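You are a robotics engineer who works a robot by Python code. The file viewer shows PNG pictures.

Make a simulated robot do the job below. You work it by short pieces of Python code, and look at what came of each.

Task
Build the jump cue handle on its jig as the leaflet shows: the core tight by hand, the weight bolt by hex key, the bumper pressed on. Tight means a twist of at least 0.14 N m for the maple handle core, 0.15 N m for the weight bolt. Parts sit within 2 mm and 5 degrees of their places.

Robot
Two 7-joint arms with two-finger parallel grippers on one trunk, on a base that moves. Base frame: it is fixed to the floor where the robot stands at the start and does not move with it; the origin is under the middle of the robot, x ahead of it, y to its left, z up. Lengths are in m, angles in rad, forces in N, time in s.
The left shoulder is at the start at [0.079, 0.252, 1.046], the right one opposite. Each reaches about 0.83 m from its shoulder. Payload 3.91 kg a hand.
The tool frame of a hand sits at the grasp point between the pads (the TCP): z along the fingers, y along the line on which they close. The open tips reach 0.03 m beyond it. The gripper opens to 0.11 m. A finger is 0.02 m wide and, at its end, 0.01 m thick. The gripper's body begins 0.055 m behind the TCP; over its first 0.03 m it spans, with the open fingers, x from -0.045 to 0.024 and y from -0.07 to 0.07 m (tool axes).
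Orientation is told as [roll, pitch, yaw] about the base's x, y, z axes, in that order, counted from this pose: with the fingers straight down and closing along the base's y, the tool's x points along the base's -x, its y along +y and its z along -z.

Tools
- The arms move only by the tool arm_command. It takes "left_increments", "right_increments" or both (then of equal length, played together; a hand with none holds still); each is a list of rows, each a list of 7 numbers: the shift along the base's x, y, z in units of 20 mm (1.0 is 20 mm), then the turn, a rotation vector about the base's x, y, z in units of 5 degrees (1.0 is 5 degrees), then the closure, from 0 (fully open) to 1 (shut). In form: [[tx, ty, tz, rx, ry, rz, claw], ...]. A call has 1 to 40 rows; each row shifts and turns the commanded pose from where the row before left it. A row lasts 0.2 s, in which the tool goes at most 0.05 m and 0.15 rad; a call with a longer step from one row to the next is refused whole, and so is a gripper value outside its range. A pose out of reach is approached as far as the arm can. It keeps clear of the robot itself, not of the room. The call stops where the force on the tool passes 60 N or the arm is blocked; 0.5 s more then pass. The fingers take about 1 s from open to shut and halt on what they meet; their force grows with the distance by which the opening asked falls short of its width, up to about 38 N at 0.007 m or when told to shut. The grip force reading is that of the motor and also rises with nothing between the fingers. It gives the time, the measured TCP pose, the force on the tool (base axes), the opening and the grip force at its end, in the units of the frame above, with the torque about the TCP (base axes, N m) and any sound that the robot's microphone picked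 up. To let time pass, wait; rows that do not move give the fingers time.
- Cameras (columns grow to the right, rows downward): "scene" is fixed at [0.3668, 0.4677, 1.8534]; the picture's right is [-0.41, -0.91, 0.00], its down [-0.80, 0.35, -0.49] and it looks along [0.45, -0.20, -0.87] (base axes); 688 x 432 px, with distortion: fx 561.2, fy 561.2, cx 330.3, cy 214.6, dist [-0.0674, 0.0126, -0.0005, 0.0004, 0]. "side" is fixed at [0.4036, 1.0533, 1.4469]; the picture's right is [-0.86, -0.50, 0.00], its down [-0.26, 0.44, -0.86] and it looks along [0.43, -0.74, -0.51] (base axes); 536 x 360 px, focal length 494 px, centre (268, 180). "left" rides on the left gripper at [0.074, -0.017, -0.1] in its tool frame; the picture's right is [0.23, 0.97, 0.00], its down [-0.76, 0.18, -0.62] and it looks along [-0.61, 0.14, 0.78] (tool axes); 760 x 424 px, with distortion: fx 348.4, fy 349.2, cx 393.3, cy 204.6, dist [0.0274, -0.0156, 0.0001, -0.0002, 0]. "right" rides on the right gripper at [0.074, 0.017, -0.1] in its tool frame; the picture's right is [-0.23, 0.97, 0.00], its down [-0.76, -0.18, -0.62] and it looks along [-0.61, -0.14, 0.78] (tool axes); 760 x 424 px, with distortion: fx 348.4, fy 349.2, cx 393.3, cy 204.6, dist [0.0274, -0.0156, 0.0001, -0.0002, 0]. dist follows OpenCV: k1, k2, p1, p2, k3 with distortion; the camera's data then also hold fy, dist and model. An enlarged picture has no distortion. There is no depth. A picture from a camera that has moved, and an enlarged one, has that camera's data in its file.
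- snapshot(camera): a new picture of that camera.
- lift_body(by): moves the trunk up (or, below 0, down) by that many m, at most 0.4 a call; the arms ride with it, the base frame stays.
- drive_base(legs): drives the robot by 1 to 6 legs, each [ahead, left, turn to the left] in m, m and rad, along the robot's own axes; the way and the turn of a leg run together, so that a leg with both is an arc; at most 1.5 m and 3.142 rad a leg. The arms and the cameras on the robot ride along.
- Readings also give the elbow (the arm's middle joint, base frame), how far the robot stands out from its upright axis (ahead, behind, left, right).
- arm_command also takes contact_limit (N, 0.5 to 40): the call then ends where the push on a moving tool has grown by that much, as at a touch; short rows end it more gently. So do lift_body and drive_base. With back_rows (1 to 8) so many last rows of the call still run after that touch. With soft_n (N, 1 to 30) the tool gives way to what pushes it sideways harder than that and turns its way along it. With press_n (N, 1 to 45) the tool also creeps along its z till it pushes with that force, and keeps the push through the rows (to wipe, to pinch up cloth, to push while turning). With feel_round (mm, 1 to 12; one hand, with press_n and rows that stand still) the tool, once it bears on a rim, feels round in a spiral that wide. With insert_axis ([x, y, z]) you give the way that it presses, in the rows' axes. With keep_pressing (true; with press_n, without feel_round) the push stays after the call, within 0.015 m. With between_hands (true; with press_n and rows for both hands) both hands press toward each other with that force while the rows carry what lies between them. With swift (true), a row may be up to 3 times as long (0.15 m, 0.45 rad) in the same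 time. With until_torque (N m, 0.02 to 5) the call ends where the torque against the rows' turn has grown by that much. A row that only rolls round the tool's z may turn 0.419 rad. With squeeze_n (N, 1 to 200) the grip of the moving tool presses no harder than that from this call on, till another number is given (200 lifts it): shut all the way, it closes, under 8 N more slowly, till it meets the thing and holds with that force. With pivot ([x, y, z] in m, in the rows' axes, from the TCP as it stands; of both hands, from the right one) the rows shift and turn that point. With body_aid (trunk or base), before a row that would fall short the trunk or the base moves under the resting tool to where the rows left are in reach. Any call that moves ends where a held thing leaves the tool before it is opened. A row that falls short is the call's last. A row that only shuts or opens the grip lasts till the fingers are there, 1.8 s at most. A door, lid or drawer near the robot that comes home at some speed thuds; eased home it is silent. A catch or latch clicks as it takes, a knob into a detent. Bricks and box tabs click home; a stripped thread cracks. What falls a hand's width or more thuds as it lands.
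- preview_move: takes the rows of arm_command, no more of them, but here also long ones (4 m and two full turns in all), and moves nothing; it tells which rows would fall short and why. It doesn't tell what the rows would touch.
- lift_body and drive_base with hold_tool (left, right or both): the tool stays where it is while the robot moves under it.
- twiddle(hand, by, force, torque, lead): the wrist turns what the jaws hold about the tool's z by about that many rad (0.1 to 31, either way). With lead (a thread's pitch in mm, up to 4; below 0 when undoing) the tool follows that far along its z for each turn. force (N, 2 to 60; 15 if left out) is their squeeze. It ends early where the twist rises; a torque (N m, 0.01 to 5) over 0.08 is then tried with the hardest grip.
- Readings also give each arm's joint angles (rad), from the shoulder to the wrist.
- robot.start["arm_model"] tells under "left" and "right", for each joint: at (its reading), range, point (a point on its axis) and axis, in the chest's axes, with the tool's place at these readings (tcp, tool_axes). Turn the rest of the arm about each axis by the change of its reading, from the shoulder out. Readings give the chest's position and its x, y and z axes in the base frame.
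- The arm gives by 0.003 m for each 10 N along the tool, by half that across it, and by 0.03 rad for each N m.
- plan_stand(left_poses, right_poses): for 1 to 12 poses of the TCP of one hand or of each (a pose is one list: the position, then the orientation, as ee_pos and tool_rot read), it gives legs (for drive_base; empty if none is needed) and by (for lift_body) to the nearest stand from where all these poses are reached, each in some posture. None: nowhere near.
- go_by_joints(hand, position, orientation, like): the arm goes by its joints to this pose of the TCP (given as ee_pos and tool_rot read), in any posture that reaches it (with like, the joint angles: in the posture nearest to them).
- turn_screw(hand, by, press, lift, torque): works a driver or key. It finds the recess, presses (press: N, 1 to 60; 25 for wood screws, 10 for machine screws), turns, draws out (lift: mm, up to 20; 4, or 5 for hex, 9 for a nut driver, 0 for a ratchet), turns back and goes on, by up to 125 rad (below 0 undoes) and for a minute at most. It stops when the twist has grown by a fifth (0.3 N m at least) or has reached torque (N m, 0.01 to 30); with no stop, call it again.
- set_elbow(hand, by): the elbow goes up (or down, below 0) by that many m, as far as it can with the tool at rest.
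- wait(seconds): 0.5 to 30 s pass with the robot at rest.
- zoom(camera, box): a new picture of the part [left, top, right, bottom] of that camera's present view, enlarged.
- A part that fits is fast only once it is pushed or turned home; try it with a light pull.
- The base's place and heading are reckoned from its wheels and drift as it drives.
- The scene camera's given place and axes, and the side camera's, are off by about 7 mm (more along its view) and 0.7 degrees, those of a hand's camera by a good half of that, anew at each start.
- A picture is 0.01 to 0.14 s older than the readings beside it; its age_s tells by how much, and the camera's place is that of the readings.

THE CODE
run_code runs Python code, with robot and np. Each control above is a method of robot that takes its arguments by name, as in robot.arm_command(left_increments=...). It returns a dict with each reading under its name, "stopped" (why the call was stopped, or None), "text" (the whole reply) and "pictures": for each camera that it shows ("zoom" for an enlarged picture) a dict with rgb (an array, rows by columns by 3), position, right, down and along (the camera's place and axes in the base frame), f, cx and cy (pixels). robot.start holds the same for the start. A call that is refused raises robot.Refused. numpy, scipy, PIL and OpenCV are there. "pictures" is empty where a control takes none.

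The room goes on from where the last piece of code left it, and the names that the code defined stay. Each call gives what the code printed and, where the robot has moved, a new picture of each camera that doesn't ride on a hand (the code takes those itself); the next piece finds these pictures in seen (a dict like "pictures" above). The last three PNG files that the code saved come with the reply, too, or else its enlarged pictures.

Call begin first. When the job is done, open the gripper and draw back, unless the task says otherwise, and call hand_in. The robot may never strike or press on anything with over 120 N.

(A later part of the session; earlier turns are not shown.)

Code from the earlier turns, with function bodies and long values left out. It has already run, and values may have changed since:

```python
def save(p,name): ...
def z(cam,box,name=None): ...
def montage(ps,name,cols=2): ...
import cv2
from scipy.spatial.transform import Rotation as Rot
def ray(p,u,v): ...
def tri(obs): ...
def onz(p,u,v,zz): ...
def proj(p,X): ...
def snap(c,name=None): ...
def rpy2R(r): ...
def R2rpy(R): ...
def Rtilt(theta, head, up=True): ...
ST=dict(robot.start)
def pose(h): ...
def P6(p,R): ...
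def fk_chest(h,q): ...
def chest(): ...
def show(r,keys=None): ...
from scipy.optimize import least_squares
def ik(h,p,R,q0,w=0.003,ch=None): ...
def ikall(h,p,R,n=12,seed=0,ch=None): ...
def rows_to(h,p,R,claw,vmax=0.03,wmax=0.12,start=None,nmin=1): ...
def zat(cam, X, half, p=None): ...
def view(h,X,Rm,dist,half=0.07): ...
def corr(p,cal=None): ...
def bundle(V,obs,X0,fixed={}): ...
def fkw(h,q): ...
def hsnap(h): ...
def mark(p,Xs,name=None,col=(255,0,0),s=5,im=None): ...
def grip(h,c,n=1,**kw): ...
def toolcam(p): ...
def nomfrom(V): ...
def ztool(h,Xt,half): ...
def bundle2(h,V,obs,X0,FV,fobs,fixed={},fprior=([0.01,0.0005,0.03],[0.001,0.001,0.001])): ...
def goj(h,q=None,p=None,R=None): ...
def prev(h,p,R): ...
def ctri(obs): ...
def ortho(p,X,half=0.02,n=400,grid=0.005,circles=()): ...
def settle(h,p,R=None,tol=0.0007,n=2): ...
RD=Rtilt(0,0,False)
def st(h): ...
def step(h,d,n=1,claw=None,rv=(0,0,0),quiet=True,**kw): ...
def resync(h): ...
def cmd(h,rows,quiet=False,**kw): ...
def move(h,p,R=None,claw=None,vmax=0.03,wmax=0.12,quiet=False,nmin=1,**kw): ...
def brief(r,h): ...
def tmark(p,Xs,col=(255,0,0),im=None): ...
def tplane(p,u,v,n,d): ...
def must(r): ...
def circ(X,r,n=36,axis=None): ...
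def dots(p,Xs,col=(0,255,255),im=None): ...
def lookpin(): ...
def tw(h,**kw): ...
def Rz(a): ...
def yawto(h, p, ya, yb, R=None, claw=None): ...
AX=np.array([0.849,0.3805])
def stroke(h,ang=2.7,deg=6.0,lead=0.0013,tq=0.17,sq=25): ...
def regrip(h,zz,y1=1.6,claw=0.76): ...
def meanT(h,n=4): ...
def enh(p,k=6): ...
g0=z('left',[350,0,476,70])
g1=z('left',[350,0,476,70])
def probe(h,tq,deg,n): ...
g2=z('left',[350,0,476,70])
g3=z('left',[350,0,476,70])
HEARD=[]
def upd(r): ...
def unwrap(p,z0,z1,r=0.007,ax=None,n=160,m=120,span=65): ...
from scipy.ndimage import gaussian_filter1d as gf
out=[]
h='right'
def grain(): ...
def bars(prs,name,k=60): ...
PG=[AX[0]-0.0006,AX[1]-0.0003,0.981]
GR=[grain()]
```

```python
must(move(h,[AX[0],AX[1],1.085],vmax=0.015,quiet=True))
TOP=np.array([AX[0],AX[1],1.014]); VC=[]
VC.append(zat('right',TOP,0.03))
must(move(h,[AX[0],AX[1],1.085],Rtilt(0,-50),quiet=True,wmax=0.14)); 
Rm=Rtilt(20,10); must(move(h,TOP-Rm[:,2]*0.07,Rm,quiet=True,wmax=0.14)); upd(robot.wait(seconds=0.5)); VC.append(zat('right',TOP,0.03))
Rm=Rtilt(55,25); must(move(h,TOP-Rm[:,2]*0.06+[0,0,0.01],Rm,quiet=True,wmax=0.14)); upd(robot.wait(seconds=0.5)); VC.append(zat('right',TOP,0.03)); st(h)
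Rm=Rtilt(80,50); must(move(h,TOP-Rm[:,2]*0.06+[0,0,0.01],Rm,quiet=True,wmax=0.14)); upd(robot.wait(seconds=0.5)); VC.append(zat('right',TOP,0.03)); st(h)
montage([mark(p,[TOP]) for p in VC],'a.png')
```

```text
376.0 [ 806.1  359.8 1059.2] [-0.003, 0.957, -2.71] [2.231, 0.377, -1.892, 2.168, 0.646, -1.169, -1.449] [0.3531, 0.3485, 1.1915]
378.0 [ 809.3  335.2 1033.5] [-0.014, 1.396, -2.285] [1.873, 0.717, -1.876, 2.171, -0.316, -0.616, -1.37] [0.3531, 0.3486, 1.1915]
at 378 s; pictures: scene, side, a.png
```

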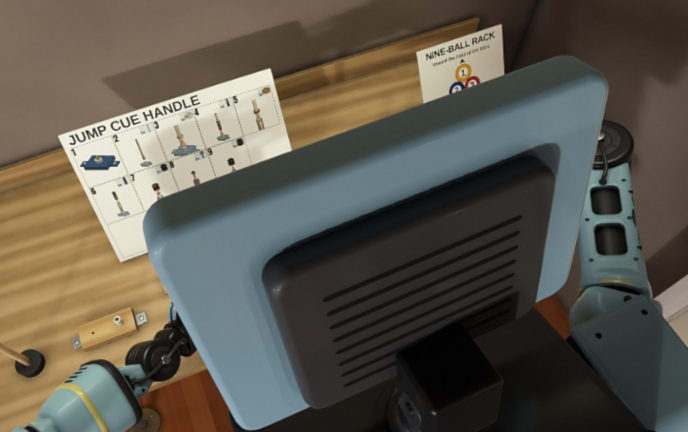

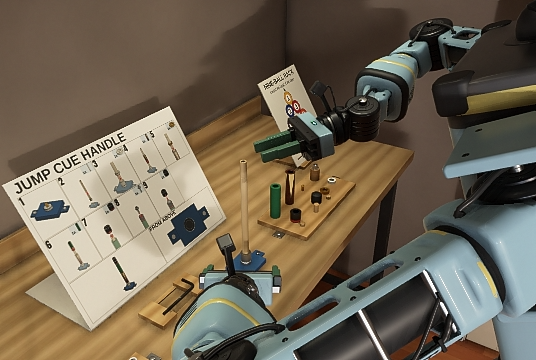

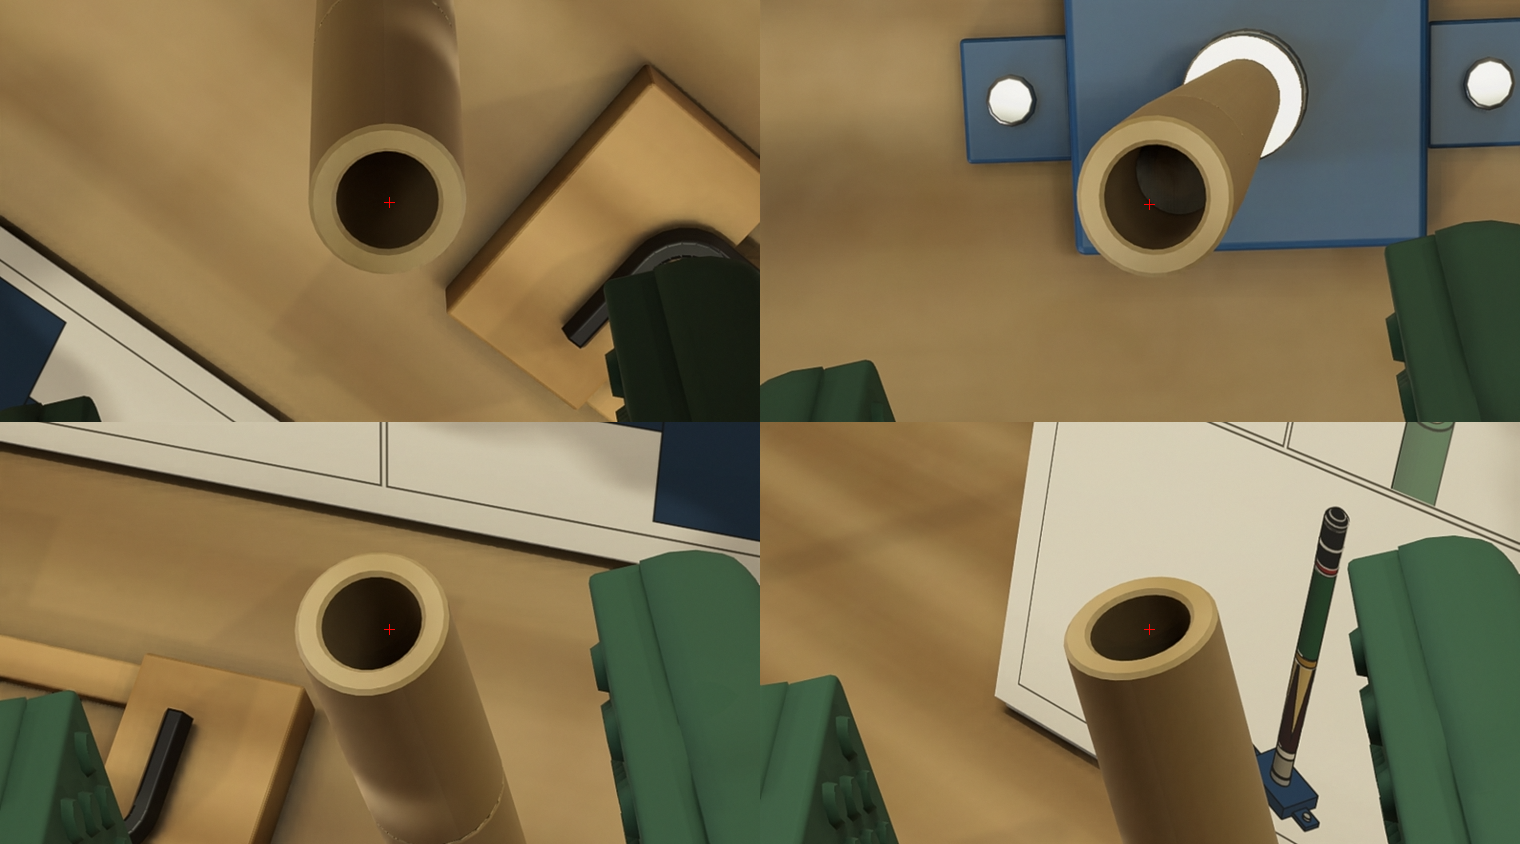

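```python
TOP,e=ctri([(VC[0],388,200),(VC[1],395,195),(VC[2],371,200),(VC[3],380,203)]); print(TOP,e)
PARTS={'white':[0.829,-0.019,0.782],'brass':[0.824,0.038,0.782],'bump':[0.823,0.093,0.798],'bolt':[0.877,-0.009,0.815],'fore':[0.880,0.130,0.865],'green':[0.880,0.2025,0.858],'cap':[0.829,0.194,0.795]}
PV={k:[] for k in PARTS}
must(move(h,[0.79,0.25,1.0],Rtilt(55,30),quiet=True,claw=0.0))
def survey(names,p,Rm,half=0.035):
    must(move(h,p,Rm,quiet=True)); upd(robot.wait(seconds=0.5)); st(h)
    s=hsnap(h)
    for k in names: PV[k].append(zat(h,PARTS[k],half,s))
    return s
s1=survey(['cap','green','fore'],[0.80,0.17,0.90],Rtilt(55,10))
s2=survey(['white','brass','bump','bolt'],[0.78,0.03,0.86],Rtilt(55,0))
s3=survey(['white','brass','bump','bolt'],[0.84,0.03,0.90],Rtilt(5,0))
s4=survey(['cap','green','fore'],[0.86,0.17,0.94],Rtilt(5,0))
montage([s1,s2,s3,s4],'a.png')
montage([mark(p,[PARTS[k]]) for k in ['white','brass','bump','bolt'] for p in PV[k]],'b.png')
montage([mark(p,[PARTS[k]]) for k in ['cap','green','fore'] for p in PV[k]],'c.png')
```

```text
[0.849  0.3808 1.0145] [0.65, 1.12, 1.19, 0.49]
381.5 [800.8 170.3 899.3] [0.003, 0.959, -2.958] [1.901, 0.815, -2.161, 2.255, 0.052, -1.173, -1.293] [0.3531, 0.3471, 1.1908]
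383.5 [781.8  28.4 859.4] [-0.002, 0.961, 3.14] [1.74, 1.185, -2.15, 2.208, -0.161, -0.998, -1.272] [0.3517, 0.3479, 1.1947]
386.0 [840.1  30.9 899. ] [0.001, 0.086, -3.141] [2.096, 0.897, -2.066, 1.703, 1.546, -1.122, -2.339] [0.3528, 0.3483, 1.1919]
388.2 [859.2 170.5 940. ] [0.001, 0.086, -3.142] [2.115, 0.578, -1.986, 1.641, 1.618, -1.201, -2.101] [0.3525, 0.3486, 1.1932]
at 388 s; pictures: scene, side, a.png, b.png, c.png
```

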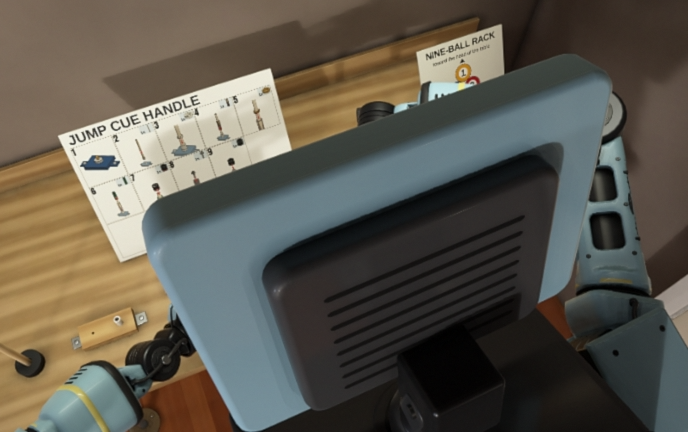

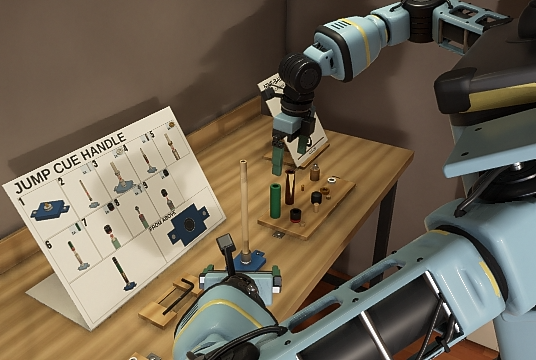

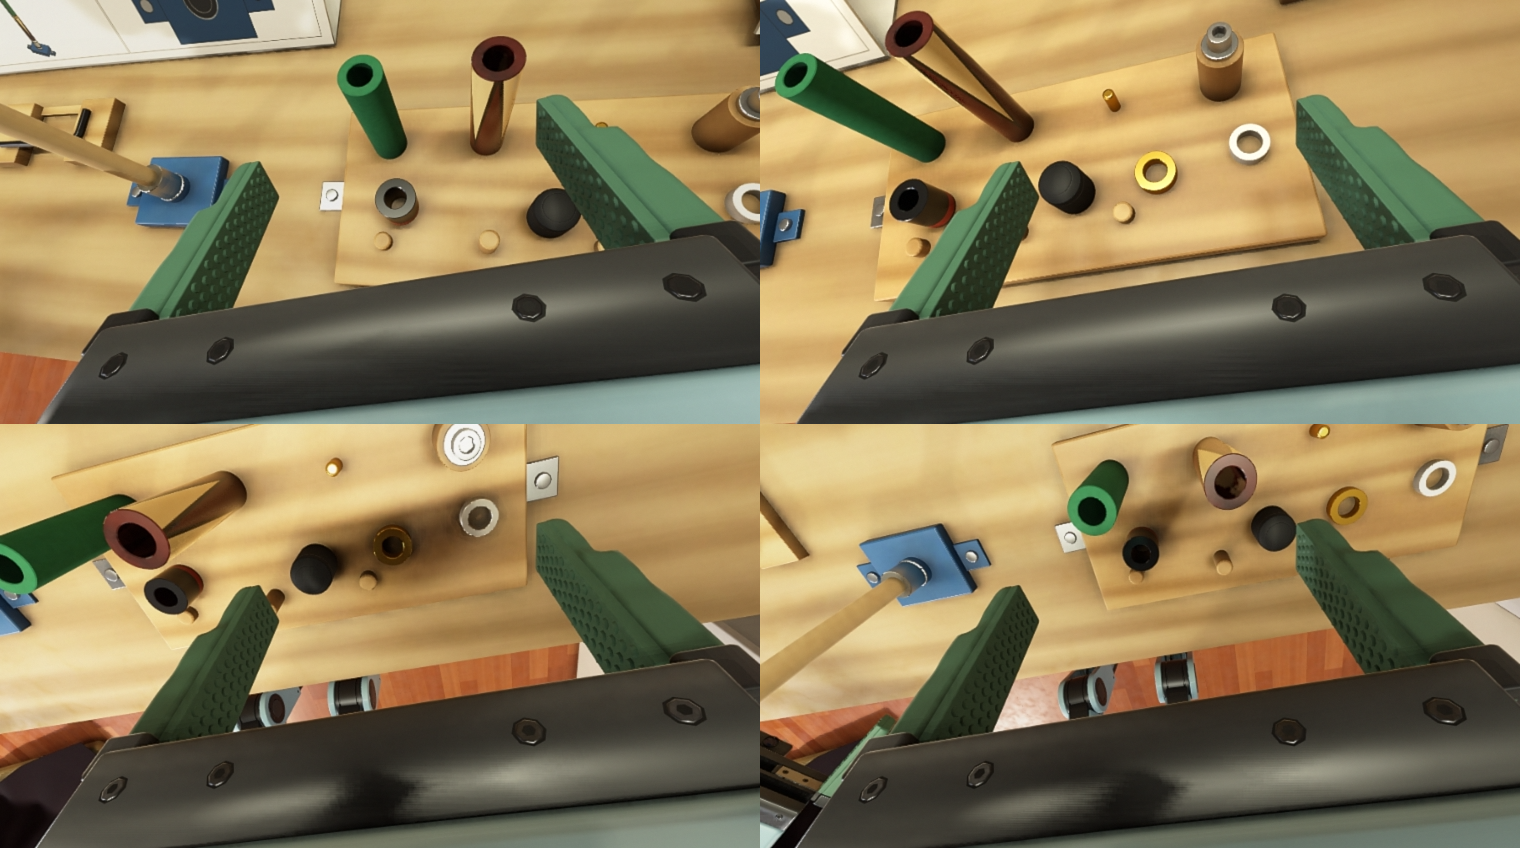

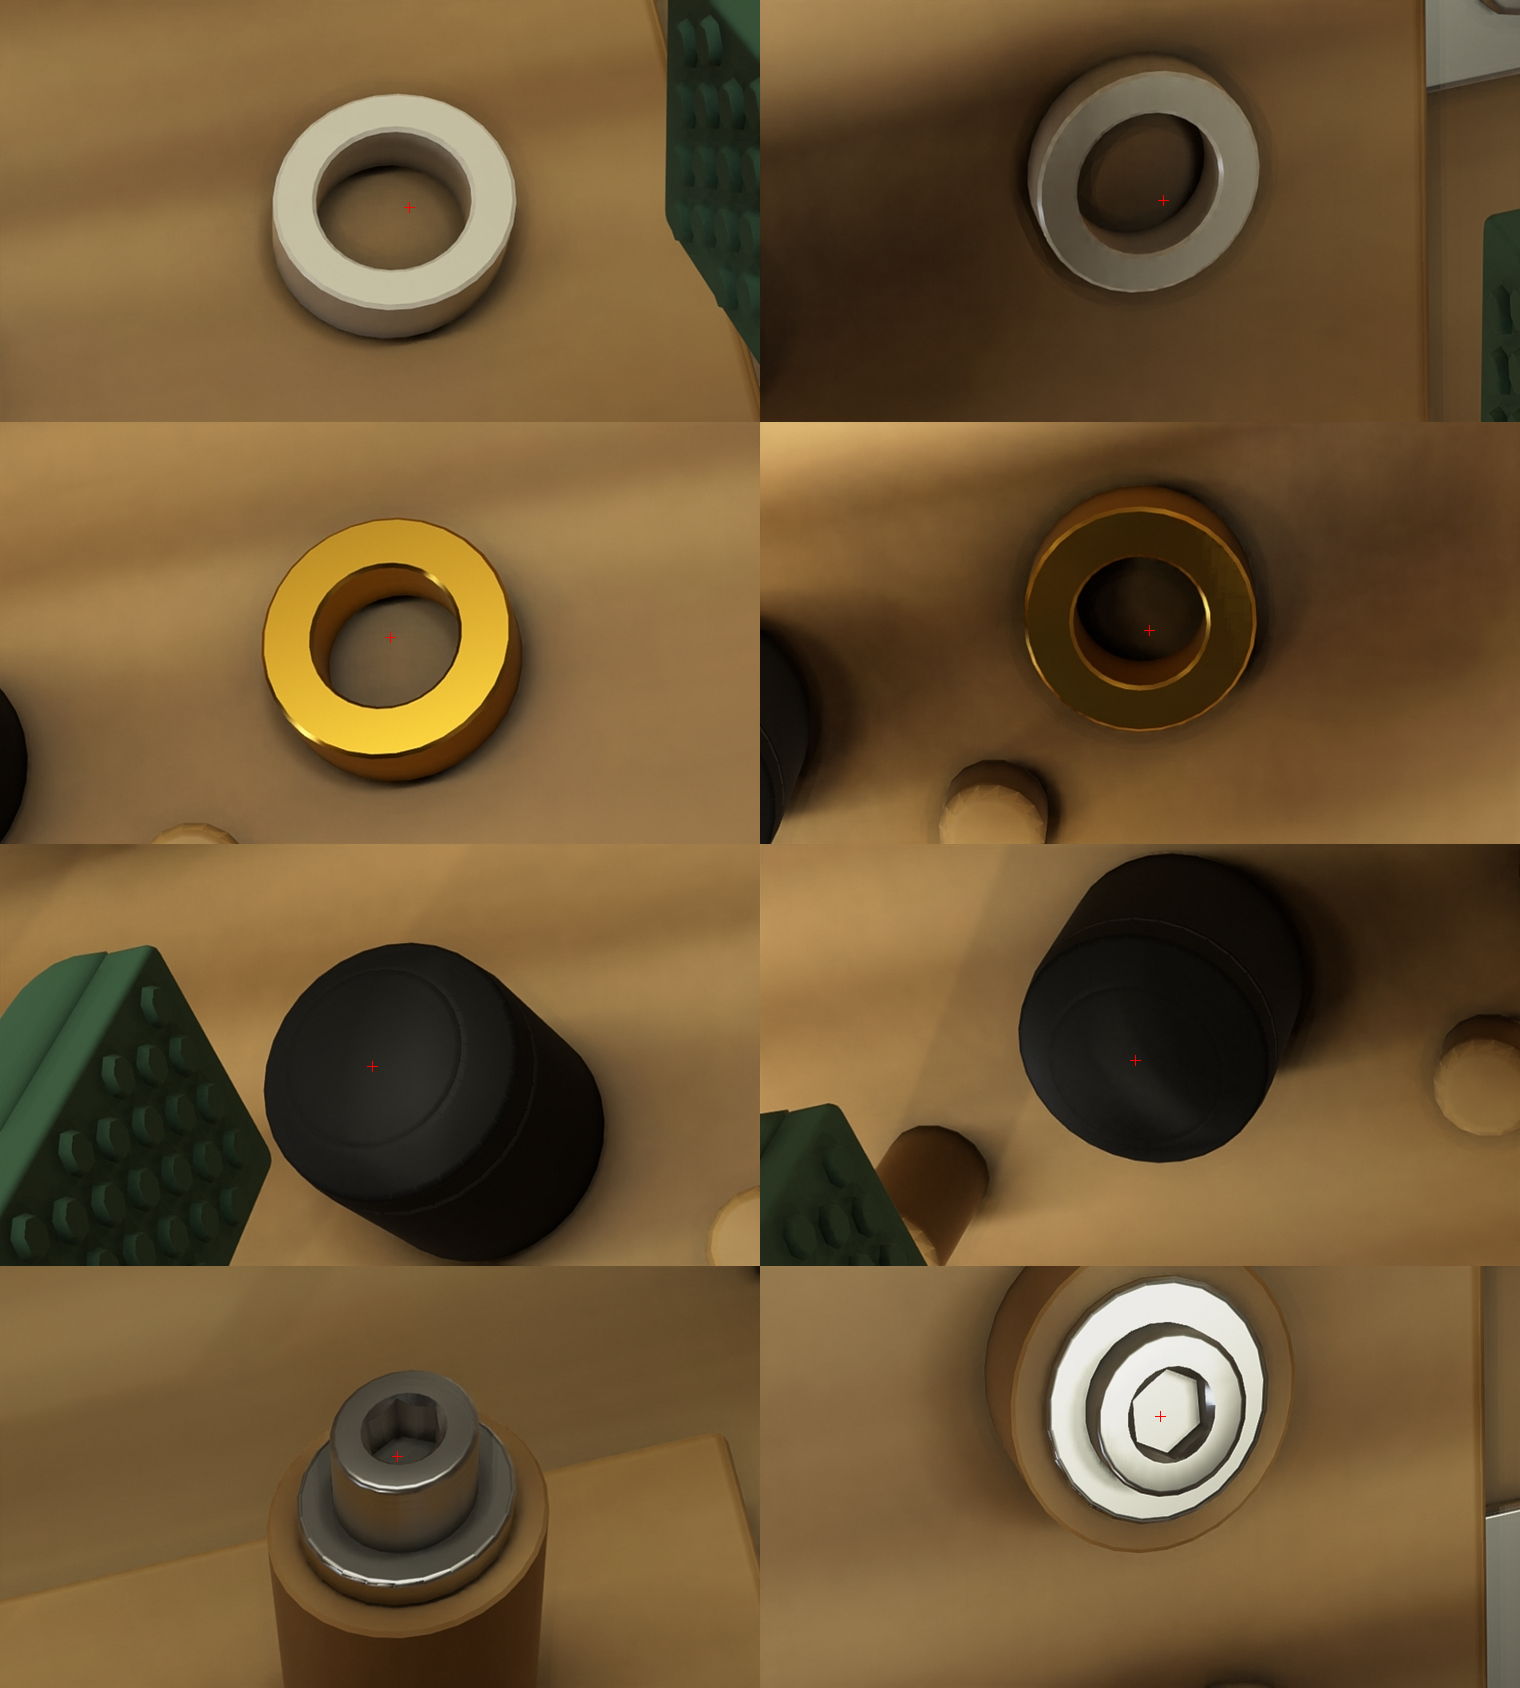

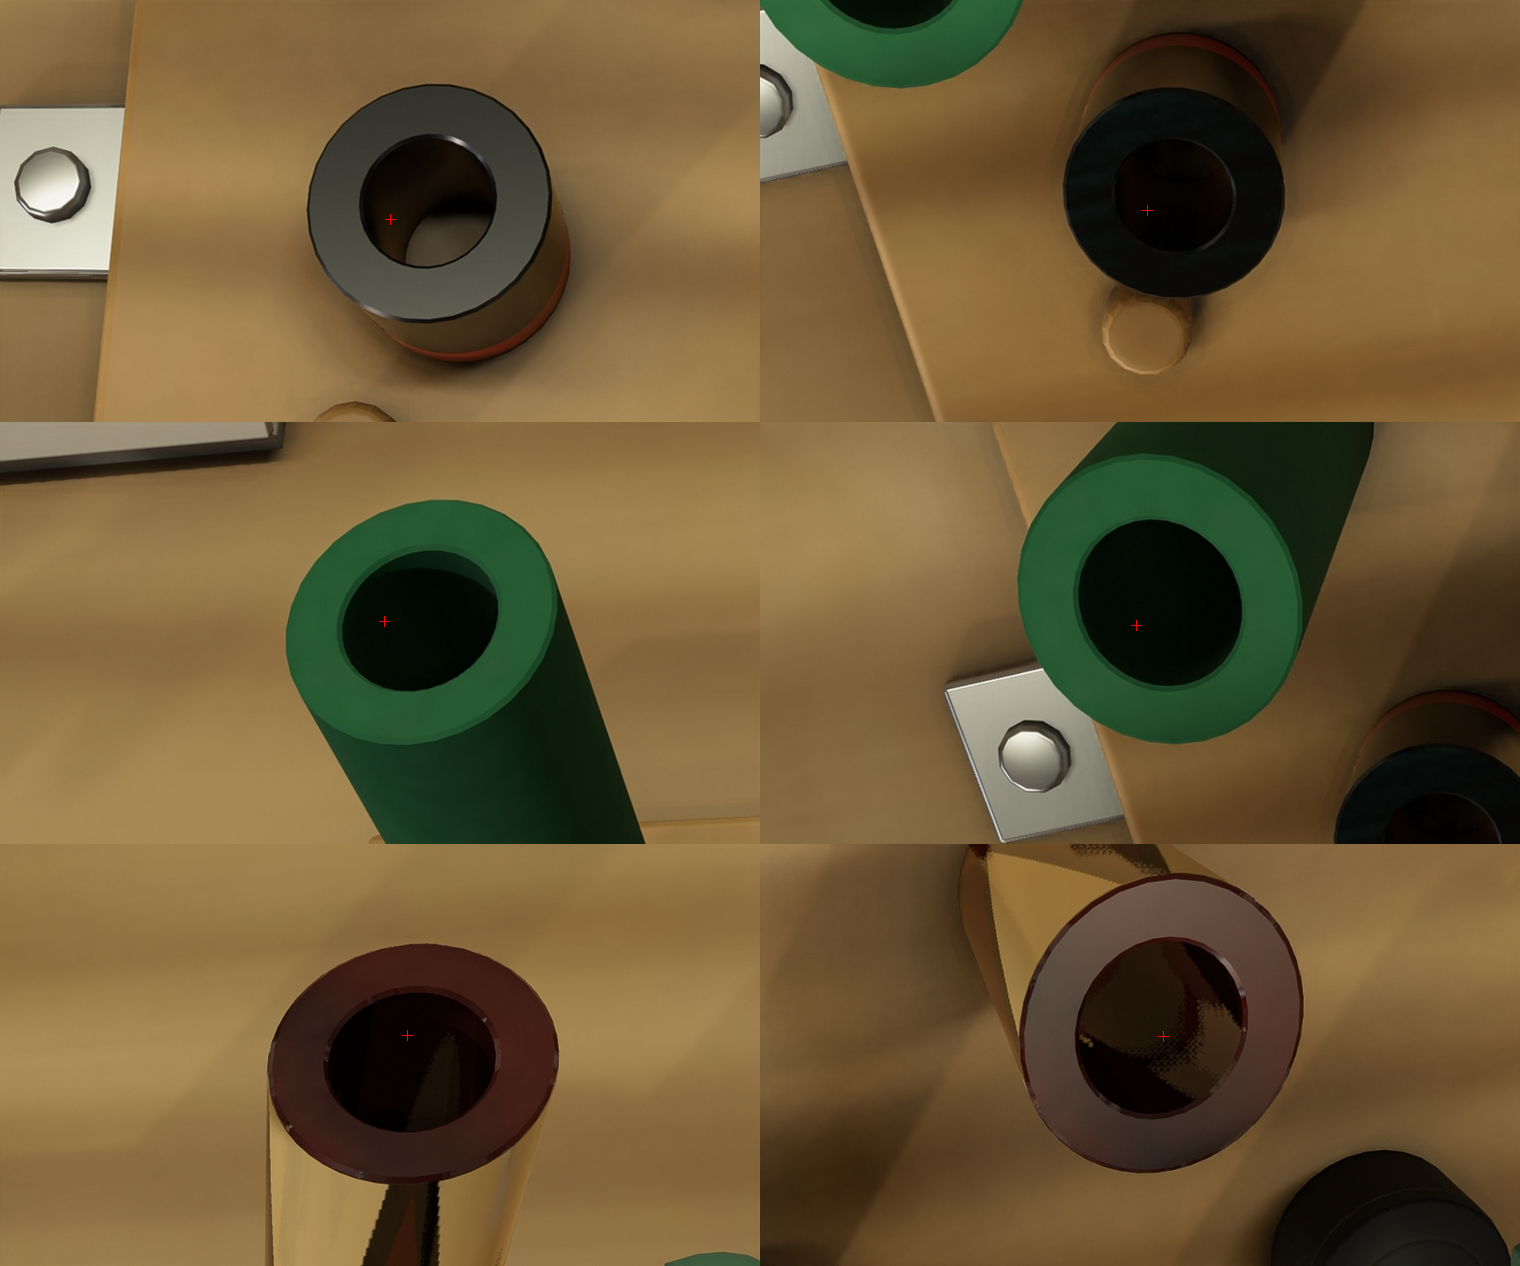

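```python
px={'white':[(394,199),(388,182)],'brass':[(385,214),(381,197)],'bump':[(374,214),(376,222)],'bolt':[(404,163),(412,148)],'cap':[(429,201),(414,194)],'green':[(419,197),(400,179)],'fore':[(412,216),(401,182)]}
ims=[]
for k,v in px.items():
    X_,e=ctri([(PV[k][i],*v[i]) for i in range(2)]); PARTS[k]=X_; print(k,X_,e)
    ims.append(ortho(PV[k][0],X_,0.02,400,circles=(0.007,0.012)))
montage(ims,'a.png',4)
```

```text
white [ 0.8307 -0.018   0.7806] [0.05, 0.05]
brass [0.8248 0.0387 0.7806] [0.01, 0.01]
bump [0.823  0.0923 0.7995] [0.27, 0.27]
bolt [ 0.8773 -0.0097  0.8177] [0.0, 0.0]
cap [0.8307 0.1897 0.7961] [0.26, 0.26]
green [0.8811 0.1999 0.8563] [0.18, 0.18]
fore [0.88   0.1294 0.8615] [0.18, 0.18]
at 388 s; pictures: a.png
```

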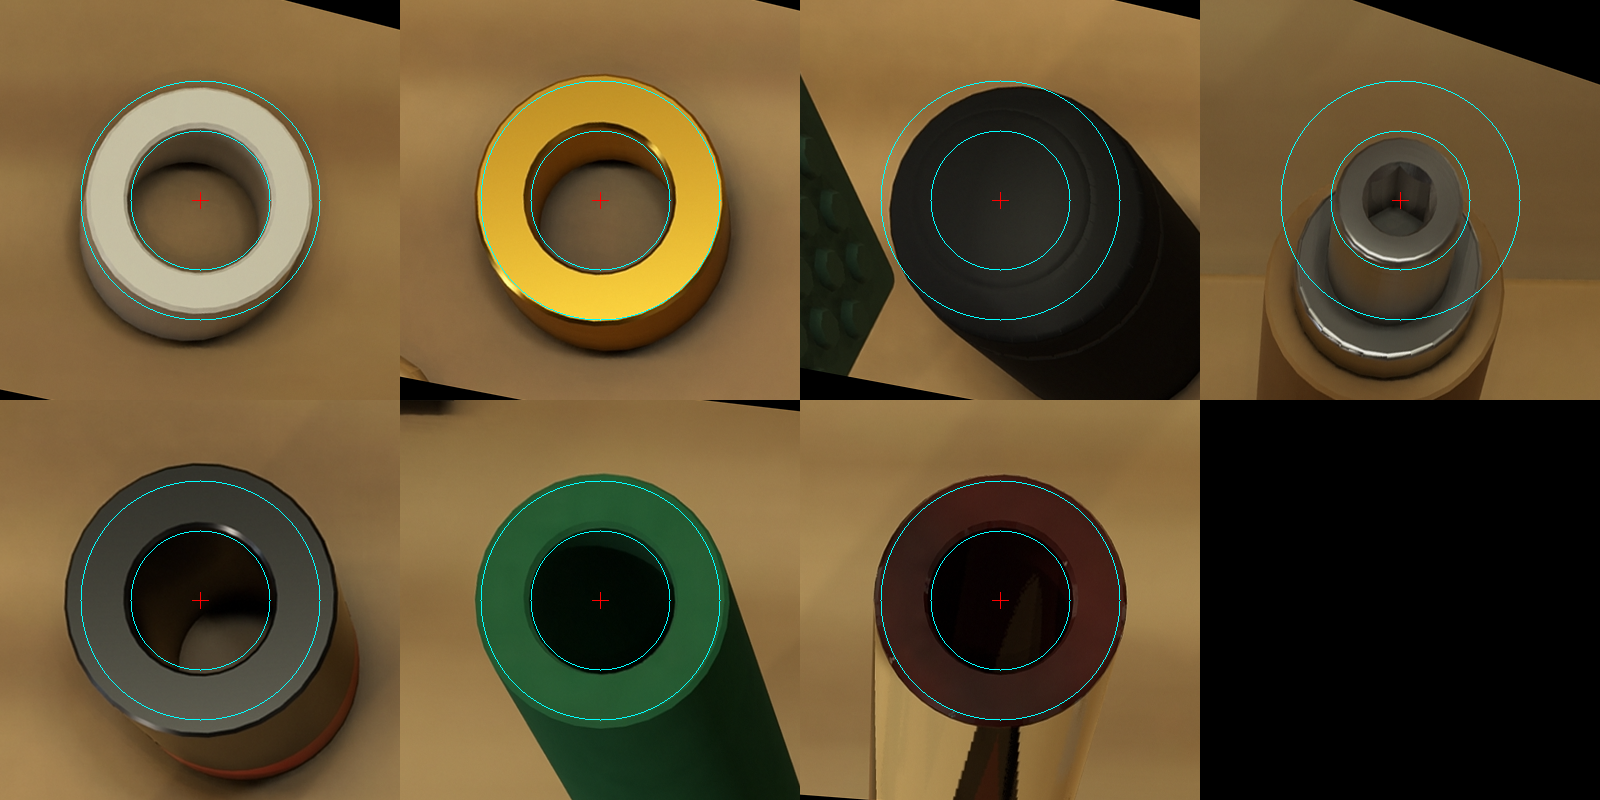

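```python
resync('left')
must(move('left',[0.79,0.51,0.95],Rtilt(80,-65),quiet=True))
must(move('left',[0.815,0.49,1.01],Rtilt(100,-72))); st('left')
CORNER=np.array([-0.0098,0,0.0297])
def tcp_for_corner(Xc,Rm): return np.array(Xc)-Rm@CORNER
Rm=Rtilt(55,0); W=PARTS['white']
must(move(h,[0.80,0.05,0.90],Rm,claw=0.6,quiet=True))
tgt=tcp_for_corner([W[0]+0.0015,W[1],0.7725],Rm)
must(move(h,tgt+[0,0,0.04],Rm,quiet=True))
must(move(h,tgt+[0,0,0.012],Rm,vmax=0.01)); upd(robot.wait(seconds=0.5))
a=zat(h,W,0.045); b=zat('side',W,0.08); l=zat('left',TOP,0.05)
montage([dots(a,circ(W,0.0114)),b['rgb'],mark(l,[TOP])],'a.png')
```

```text
left t 390.8 stop None pos [ 815.2  491.  1011.8] rpy [-3.117  1.395 -1.234] F [0.8, 0.8, 0.8] T [0.01, 0.04, -0.04] w 0.1097 ff 0.0
390.8 [ 815.2  491.  1011.8] [-3.117, 1.395, -1.234] [0.78, 0.775, -0.574, 1.827, -0.599, 0.663, -1.581] [0.3543, 0.3473, 1.1847]
right t 395.2 stop None pos [813.8 -17.7 810.6] rpy [-0.001  0.959 -3.142] F [0.0, 0.1, 0.1] T [0.04, -0.04, 0.02] w 0.0439 ff 0.0
at 396 s; pictures: scene, side, a.png
```

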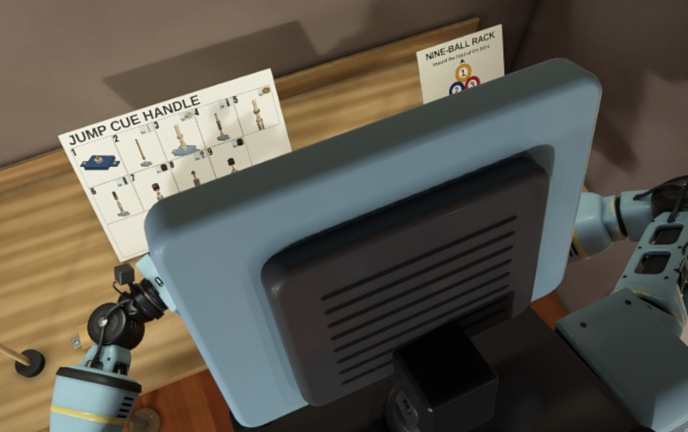

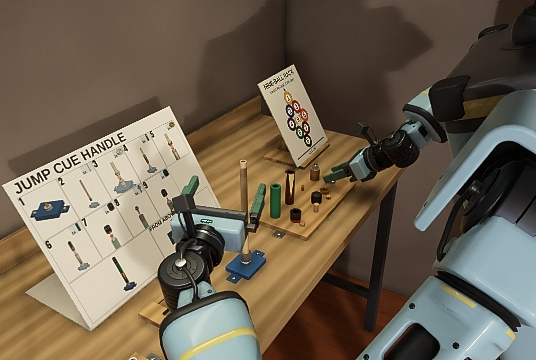

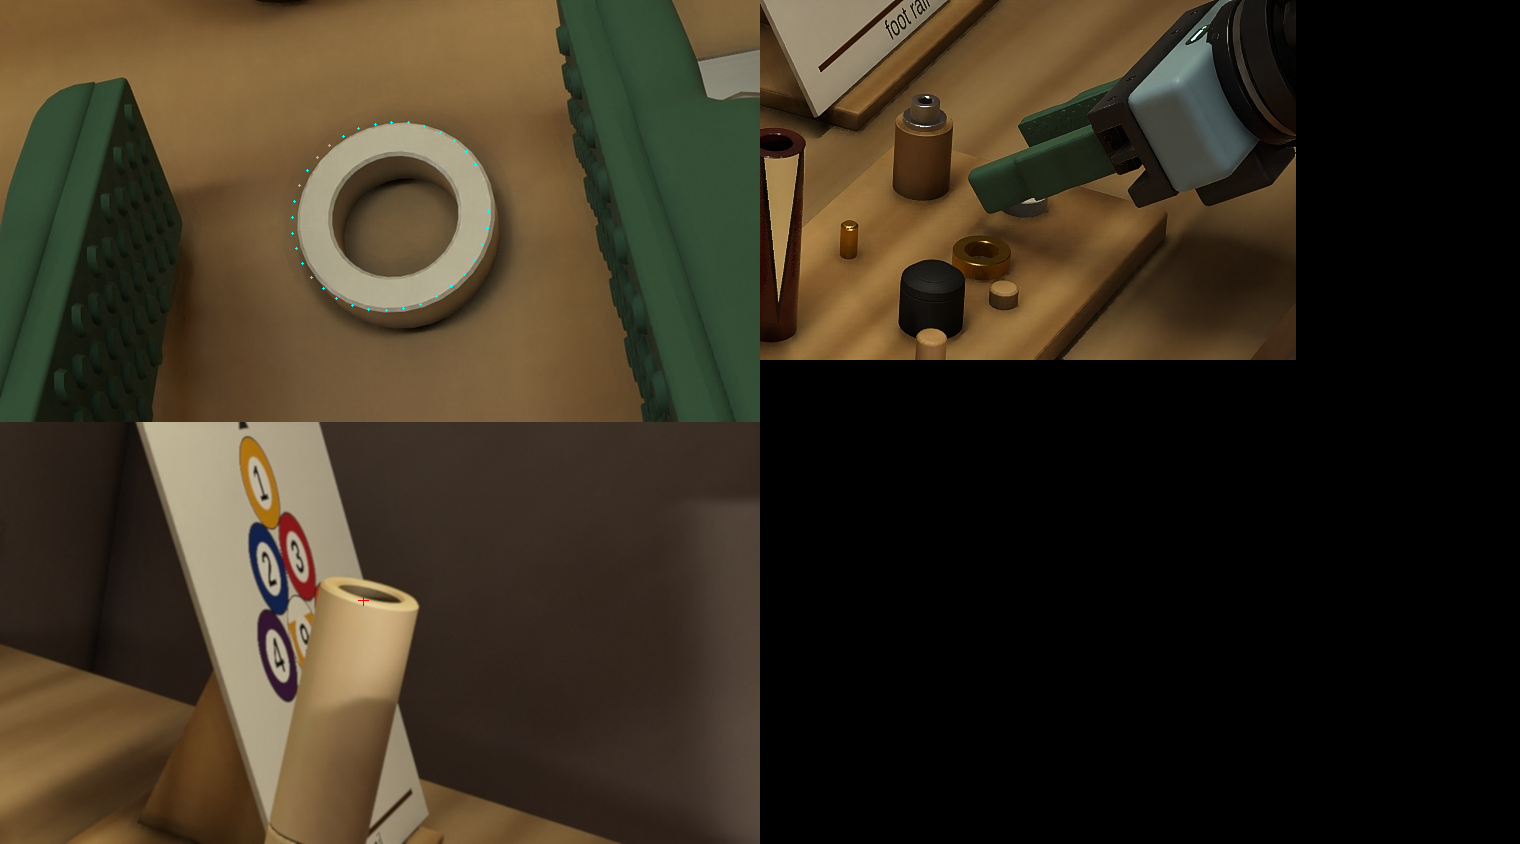

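```python
r=move(h,tgt+[0,-0.0005,-0.003],Rm,vmax=0.001,contact_limit=2.5)
pp,R=pose(h); print('corner',pp+R@CORNER)
step(h,[0,0,0.0012],1,quiet=False)
grip(h,0.74,1,quiet=True)
a0=ztool(h,CORNER,0.035)
grip(h,1.0,2,squeeze_n=25)
a=ztool(h,CORNER,0.035)
must(step(h,[0,0,0.012],4,quiet=False)); upd(robot.wait(seconds=0.5))
a1=ztool(h,CORNER,0.035); b=zat('side',W,0.05)
montage([a0,a,a1,b],'a.png')
```

```text
right t 398.9 stop stopped in row 13 (right hand): the force on the tool changed by as much as was asked; the commanded pose now lies on the row's line, as far along as the tool got pos [815.2 -18.  800. ] rpy [ 0.     0.96  -3.141] F [0.0, -0.9, -0.2] T [0.03, -0.01, -0.03] w 0.0439 ff 0.1
   >> stopped in row 13 (right hand): the force on the tool changed by as much as was asked; the commanded pose now lies on the row's line, as far along as the tool got
corner [ 0.8339 -0.018   0.7749]
right t 399.3 stop None pos [815.4 -17.7 801.1] rpy [ 0.002  0.957 -3.14 ] F [0.1, 0.5, -0.1] T [0.02, -0.02, -0.02] w 0.0439 ff 0.0
right t 400.9 stop None pos [815.4 -18.  801.1] rpy [-0.012  0.961  3.132] F [0.21, -0.11, 0.0] T [0.02, 0.01, -0.02] w 0.0217 ff 21.9
right t 402.0 stop None pos [812.9 -17.5 813.5] rpy [-0.013  0.963  3.133] F [0.2, 0.2, 0.3] T [0.0, 0.0, 0.02] w 0.0217 ff 22.0
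at 403 s; pictures: scene, side, a.png
```

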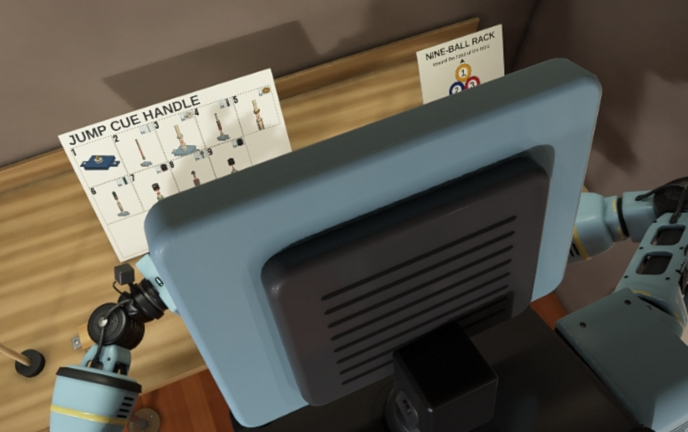

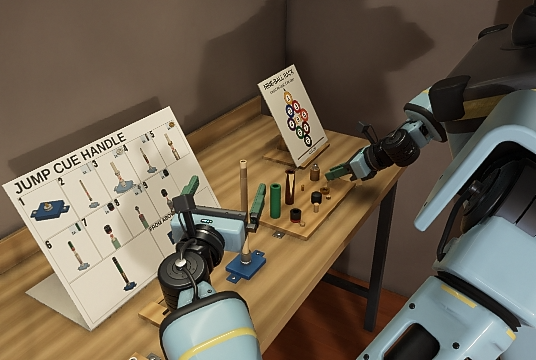

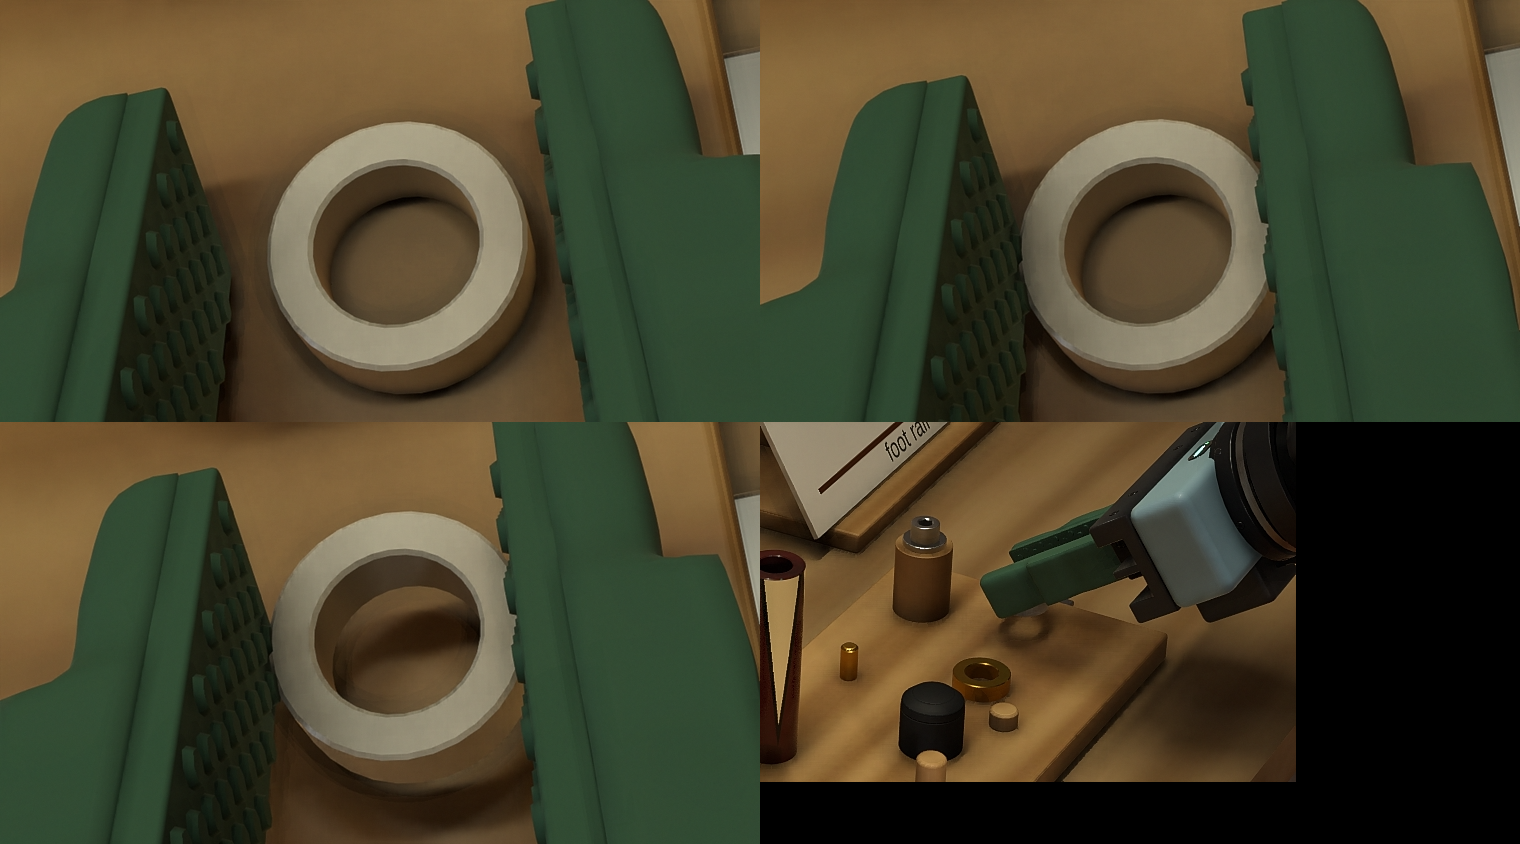

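```python
def held_from(p,u,v,ztop,height):
    # top centre seen at (u,v) while the part still stands level with its top at ztop
    pp,R=p['pose']; n=R.T@np.array([0,0,1.]); Xt=tplane(p,u,v,n,ztop-pp[2])
    return dict(top=Xt,bot=Xt-n*height,n=n,R=R)
def level(H,Rm):
    a=Rm@H['n']; ax=np.cross(a,[0,0,1.]); s=np.linalg.norm(ax)
    return Rot.from_rotvec(ax/s*np.arcsin(s)).as_matrix()@Rm if s>1e-9 else Rm
def carry(h,H,Xbot,Rm,**kw):
    R=level(H,Rm); return must(move(h,np.array(Xbot)-R@H['bot'],R,**kw))
def where(h,H,k='bot'):
    pp,R=pose(h); return pp+R@H[k]
def tcirc(X,n,r,m=36):
    n=np.array(n)/np.linalg.norm(n); e1=np.cross(n,[0,1,0.]); e1/=np.linalg.norm(e1); e2=np.cross(n,e1)
    return [X+r*(np.cos(t)*e1+np.sin(t)*e2) for t in np.linspace(0,2*np.pi,m,endpoint=False)]
H=held_from(a,387,243,0.7808,0.007); print(H)
RJ=Rtilt(55,30)
carry(h,H,[0.80,0.0,0.83],Rtilt(55,0),vmax=0.008,quiet=True)
carry(h,H,[0.79,0.10,0.93],Rtilt(55,10),vmax=0.012,quiet=True)
carry(h,H,[0.82,0.30,1.035],RJ,vmax=0.012,quiet=True)
carry(h,H,TOP+[0,0,0.02],RJ,vmax=0.012,quiet=True)
carry(h,H,TOP+[0,0,0.005],RJ,vmax=0.005); upd(robot.wait(seconds=0.5)); st(h); print(where(h,H))
def looktop(H,ro,half=0.035):
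    a=ztool(h,H['top'],half); l=zat('left',TOP+[0,0,0.004],0.04); s=zat('side',TOP,0.04)
    im=dots(toolcam(a),tcirc(H['top'],H['n'],ro)); im=dots(a,circ(TOP,0.0061),col=(255,0,0),im=im)
    pp,R=pose(h)
    il=dots(l,[pp+R@x for x in tcirc(H['bot'],H['n'],ro)]); il=dots(l,circ(TOP,0.0061),col=(255,0,0),im=il)
    montage([im,il,s['rgb']],'a.png'); return a,l,s
a,l,s=looktop(H,0.0114)
```

```text
{'top': array([-0.0071, -0.0002,  0.0253]), 'bot': array([-0.0128, -0.0001,  0.0293]), 'n': array([ 0.8198, -0.0069, -0.5727]), 'R': array([[ 0.5727,  0.0002,  0.8198],
       [-0.0055, -1.    ,  0.0041],
       [ 0.8198, -0.0069, -0.5727]])}
right t 414.6 stop None pos [ 834.   371.9 1047.1] rpy [-0.006  0.963 -2.628] F [-0.2, -0.2, -0.2] T [0.01, -0.02, -0.03] w 0.0217 ff 21.9
415.1 [ 833.9  371.7 1047.3] [-0.007, 0.962, -2.63] [2.142, 0.405, -1.81, 2.066, 0.635, -1.072, -1.635] [0.3558, 0.3484, 1.1833]
[0.8483 0.3802 1.02  ]
at 415 s; pictures: scene, side, a.png
```

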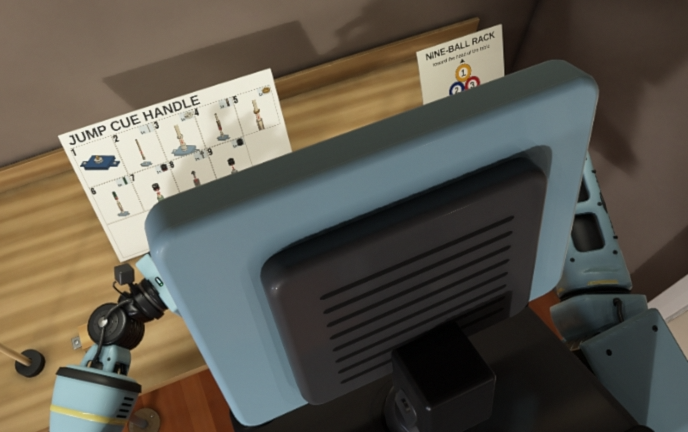

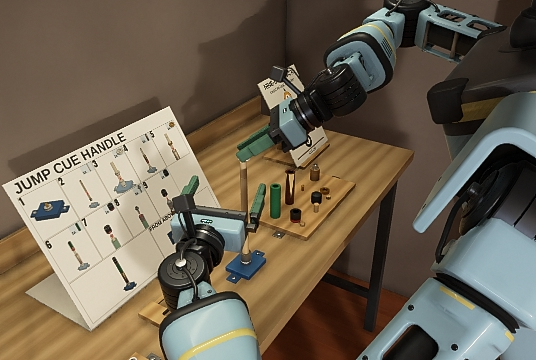

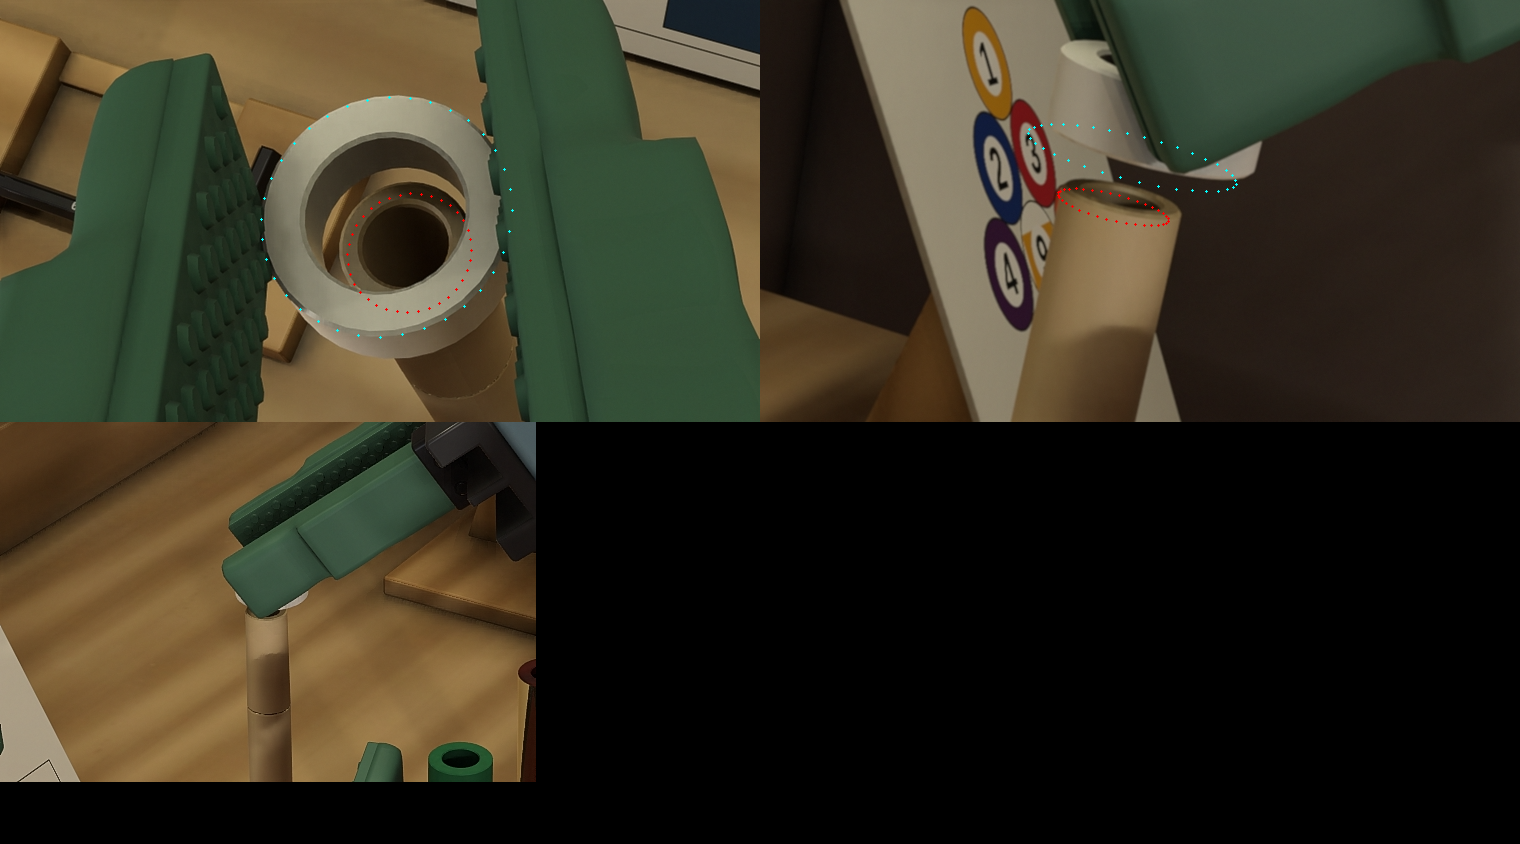

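```python
def rel(obs,ref):
    # obs: list of (picture, uv of ref, uv of thing, dz of that feature above the thing's base point). returns base - ref
    cs=[]
    for p,uvr,uvt,dz in obs:
        q=dict(corr(p)); o,d=ray(q,*uvr); w=np.array(ref)-o; q['position']=o+(w-d*(w@d)); cs.append(q)
    def f(x): return np.concatenate([(proj(q,np.array(ref)+x+[0,0,o[3]])-o[2])*((np.array(ref)-q['position'])@q['along'])/q['f']*1000 for q,o in zip(cs,obs)])
    s_=least_squares(f,np.zeros(3),x_scale=0.001); return s_.x,s_.fun.round(2)
d,e=rel([(a,(405,245),(387,216),0.0073),(l,(359,199),(393,148),0.0)],TOP); print(d*1000,e)
step(h,[-d[0],-d[1],-0.003],2); upd(robot.wait(seconds=0.5)); print(where(h,H))
a,l,s=looktop(H,0.0114)
```

```text
[-1.8711 -1.3648  5.9849] [-0.03  0.25 -0.23 -0.14]
[0.849  0.3827 1.0172]
at 416 s; pictures: scene, side, a.png
```

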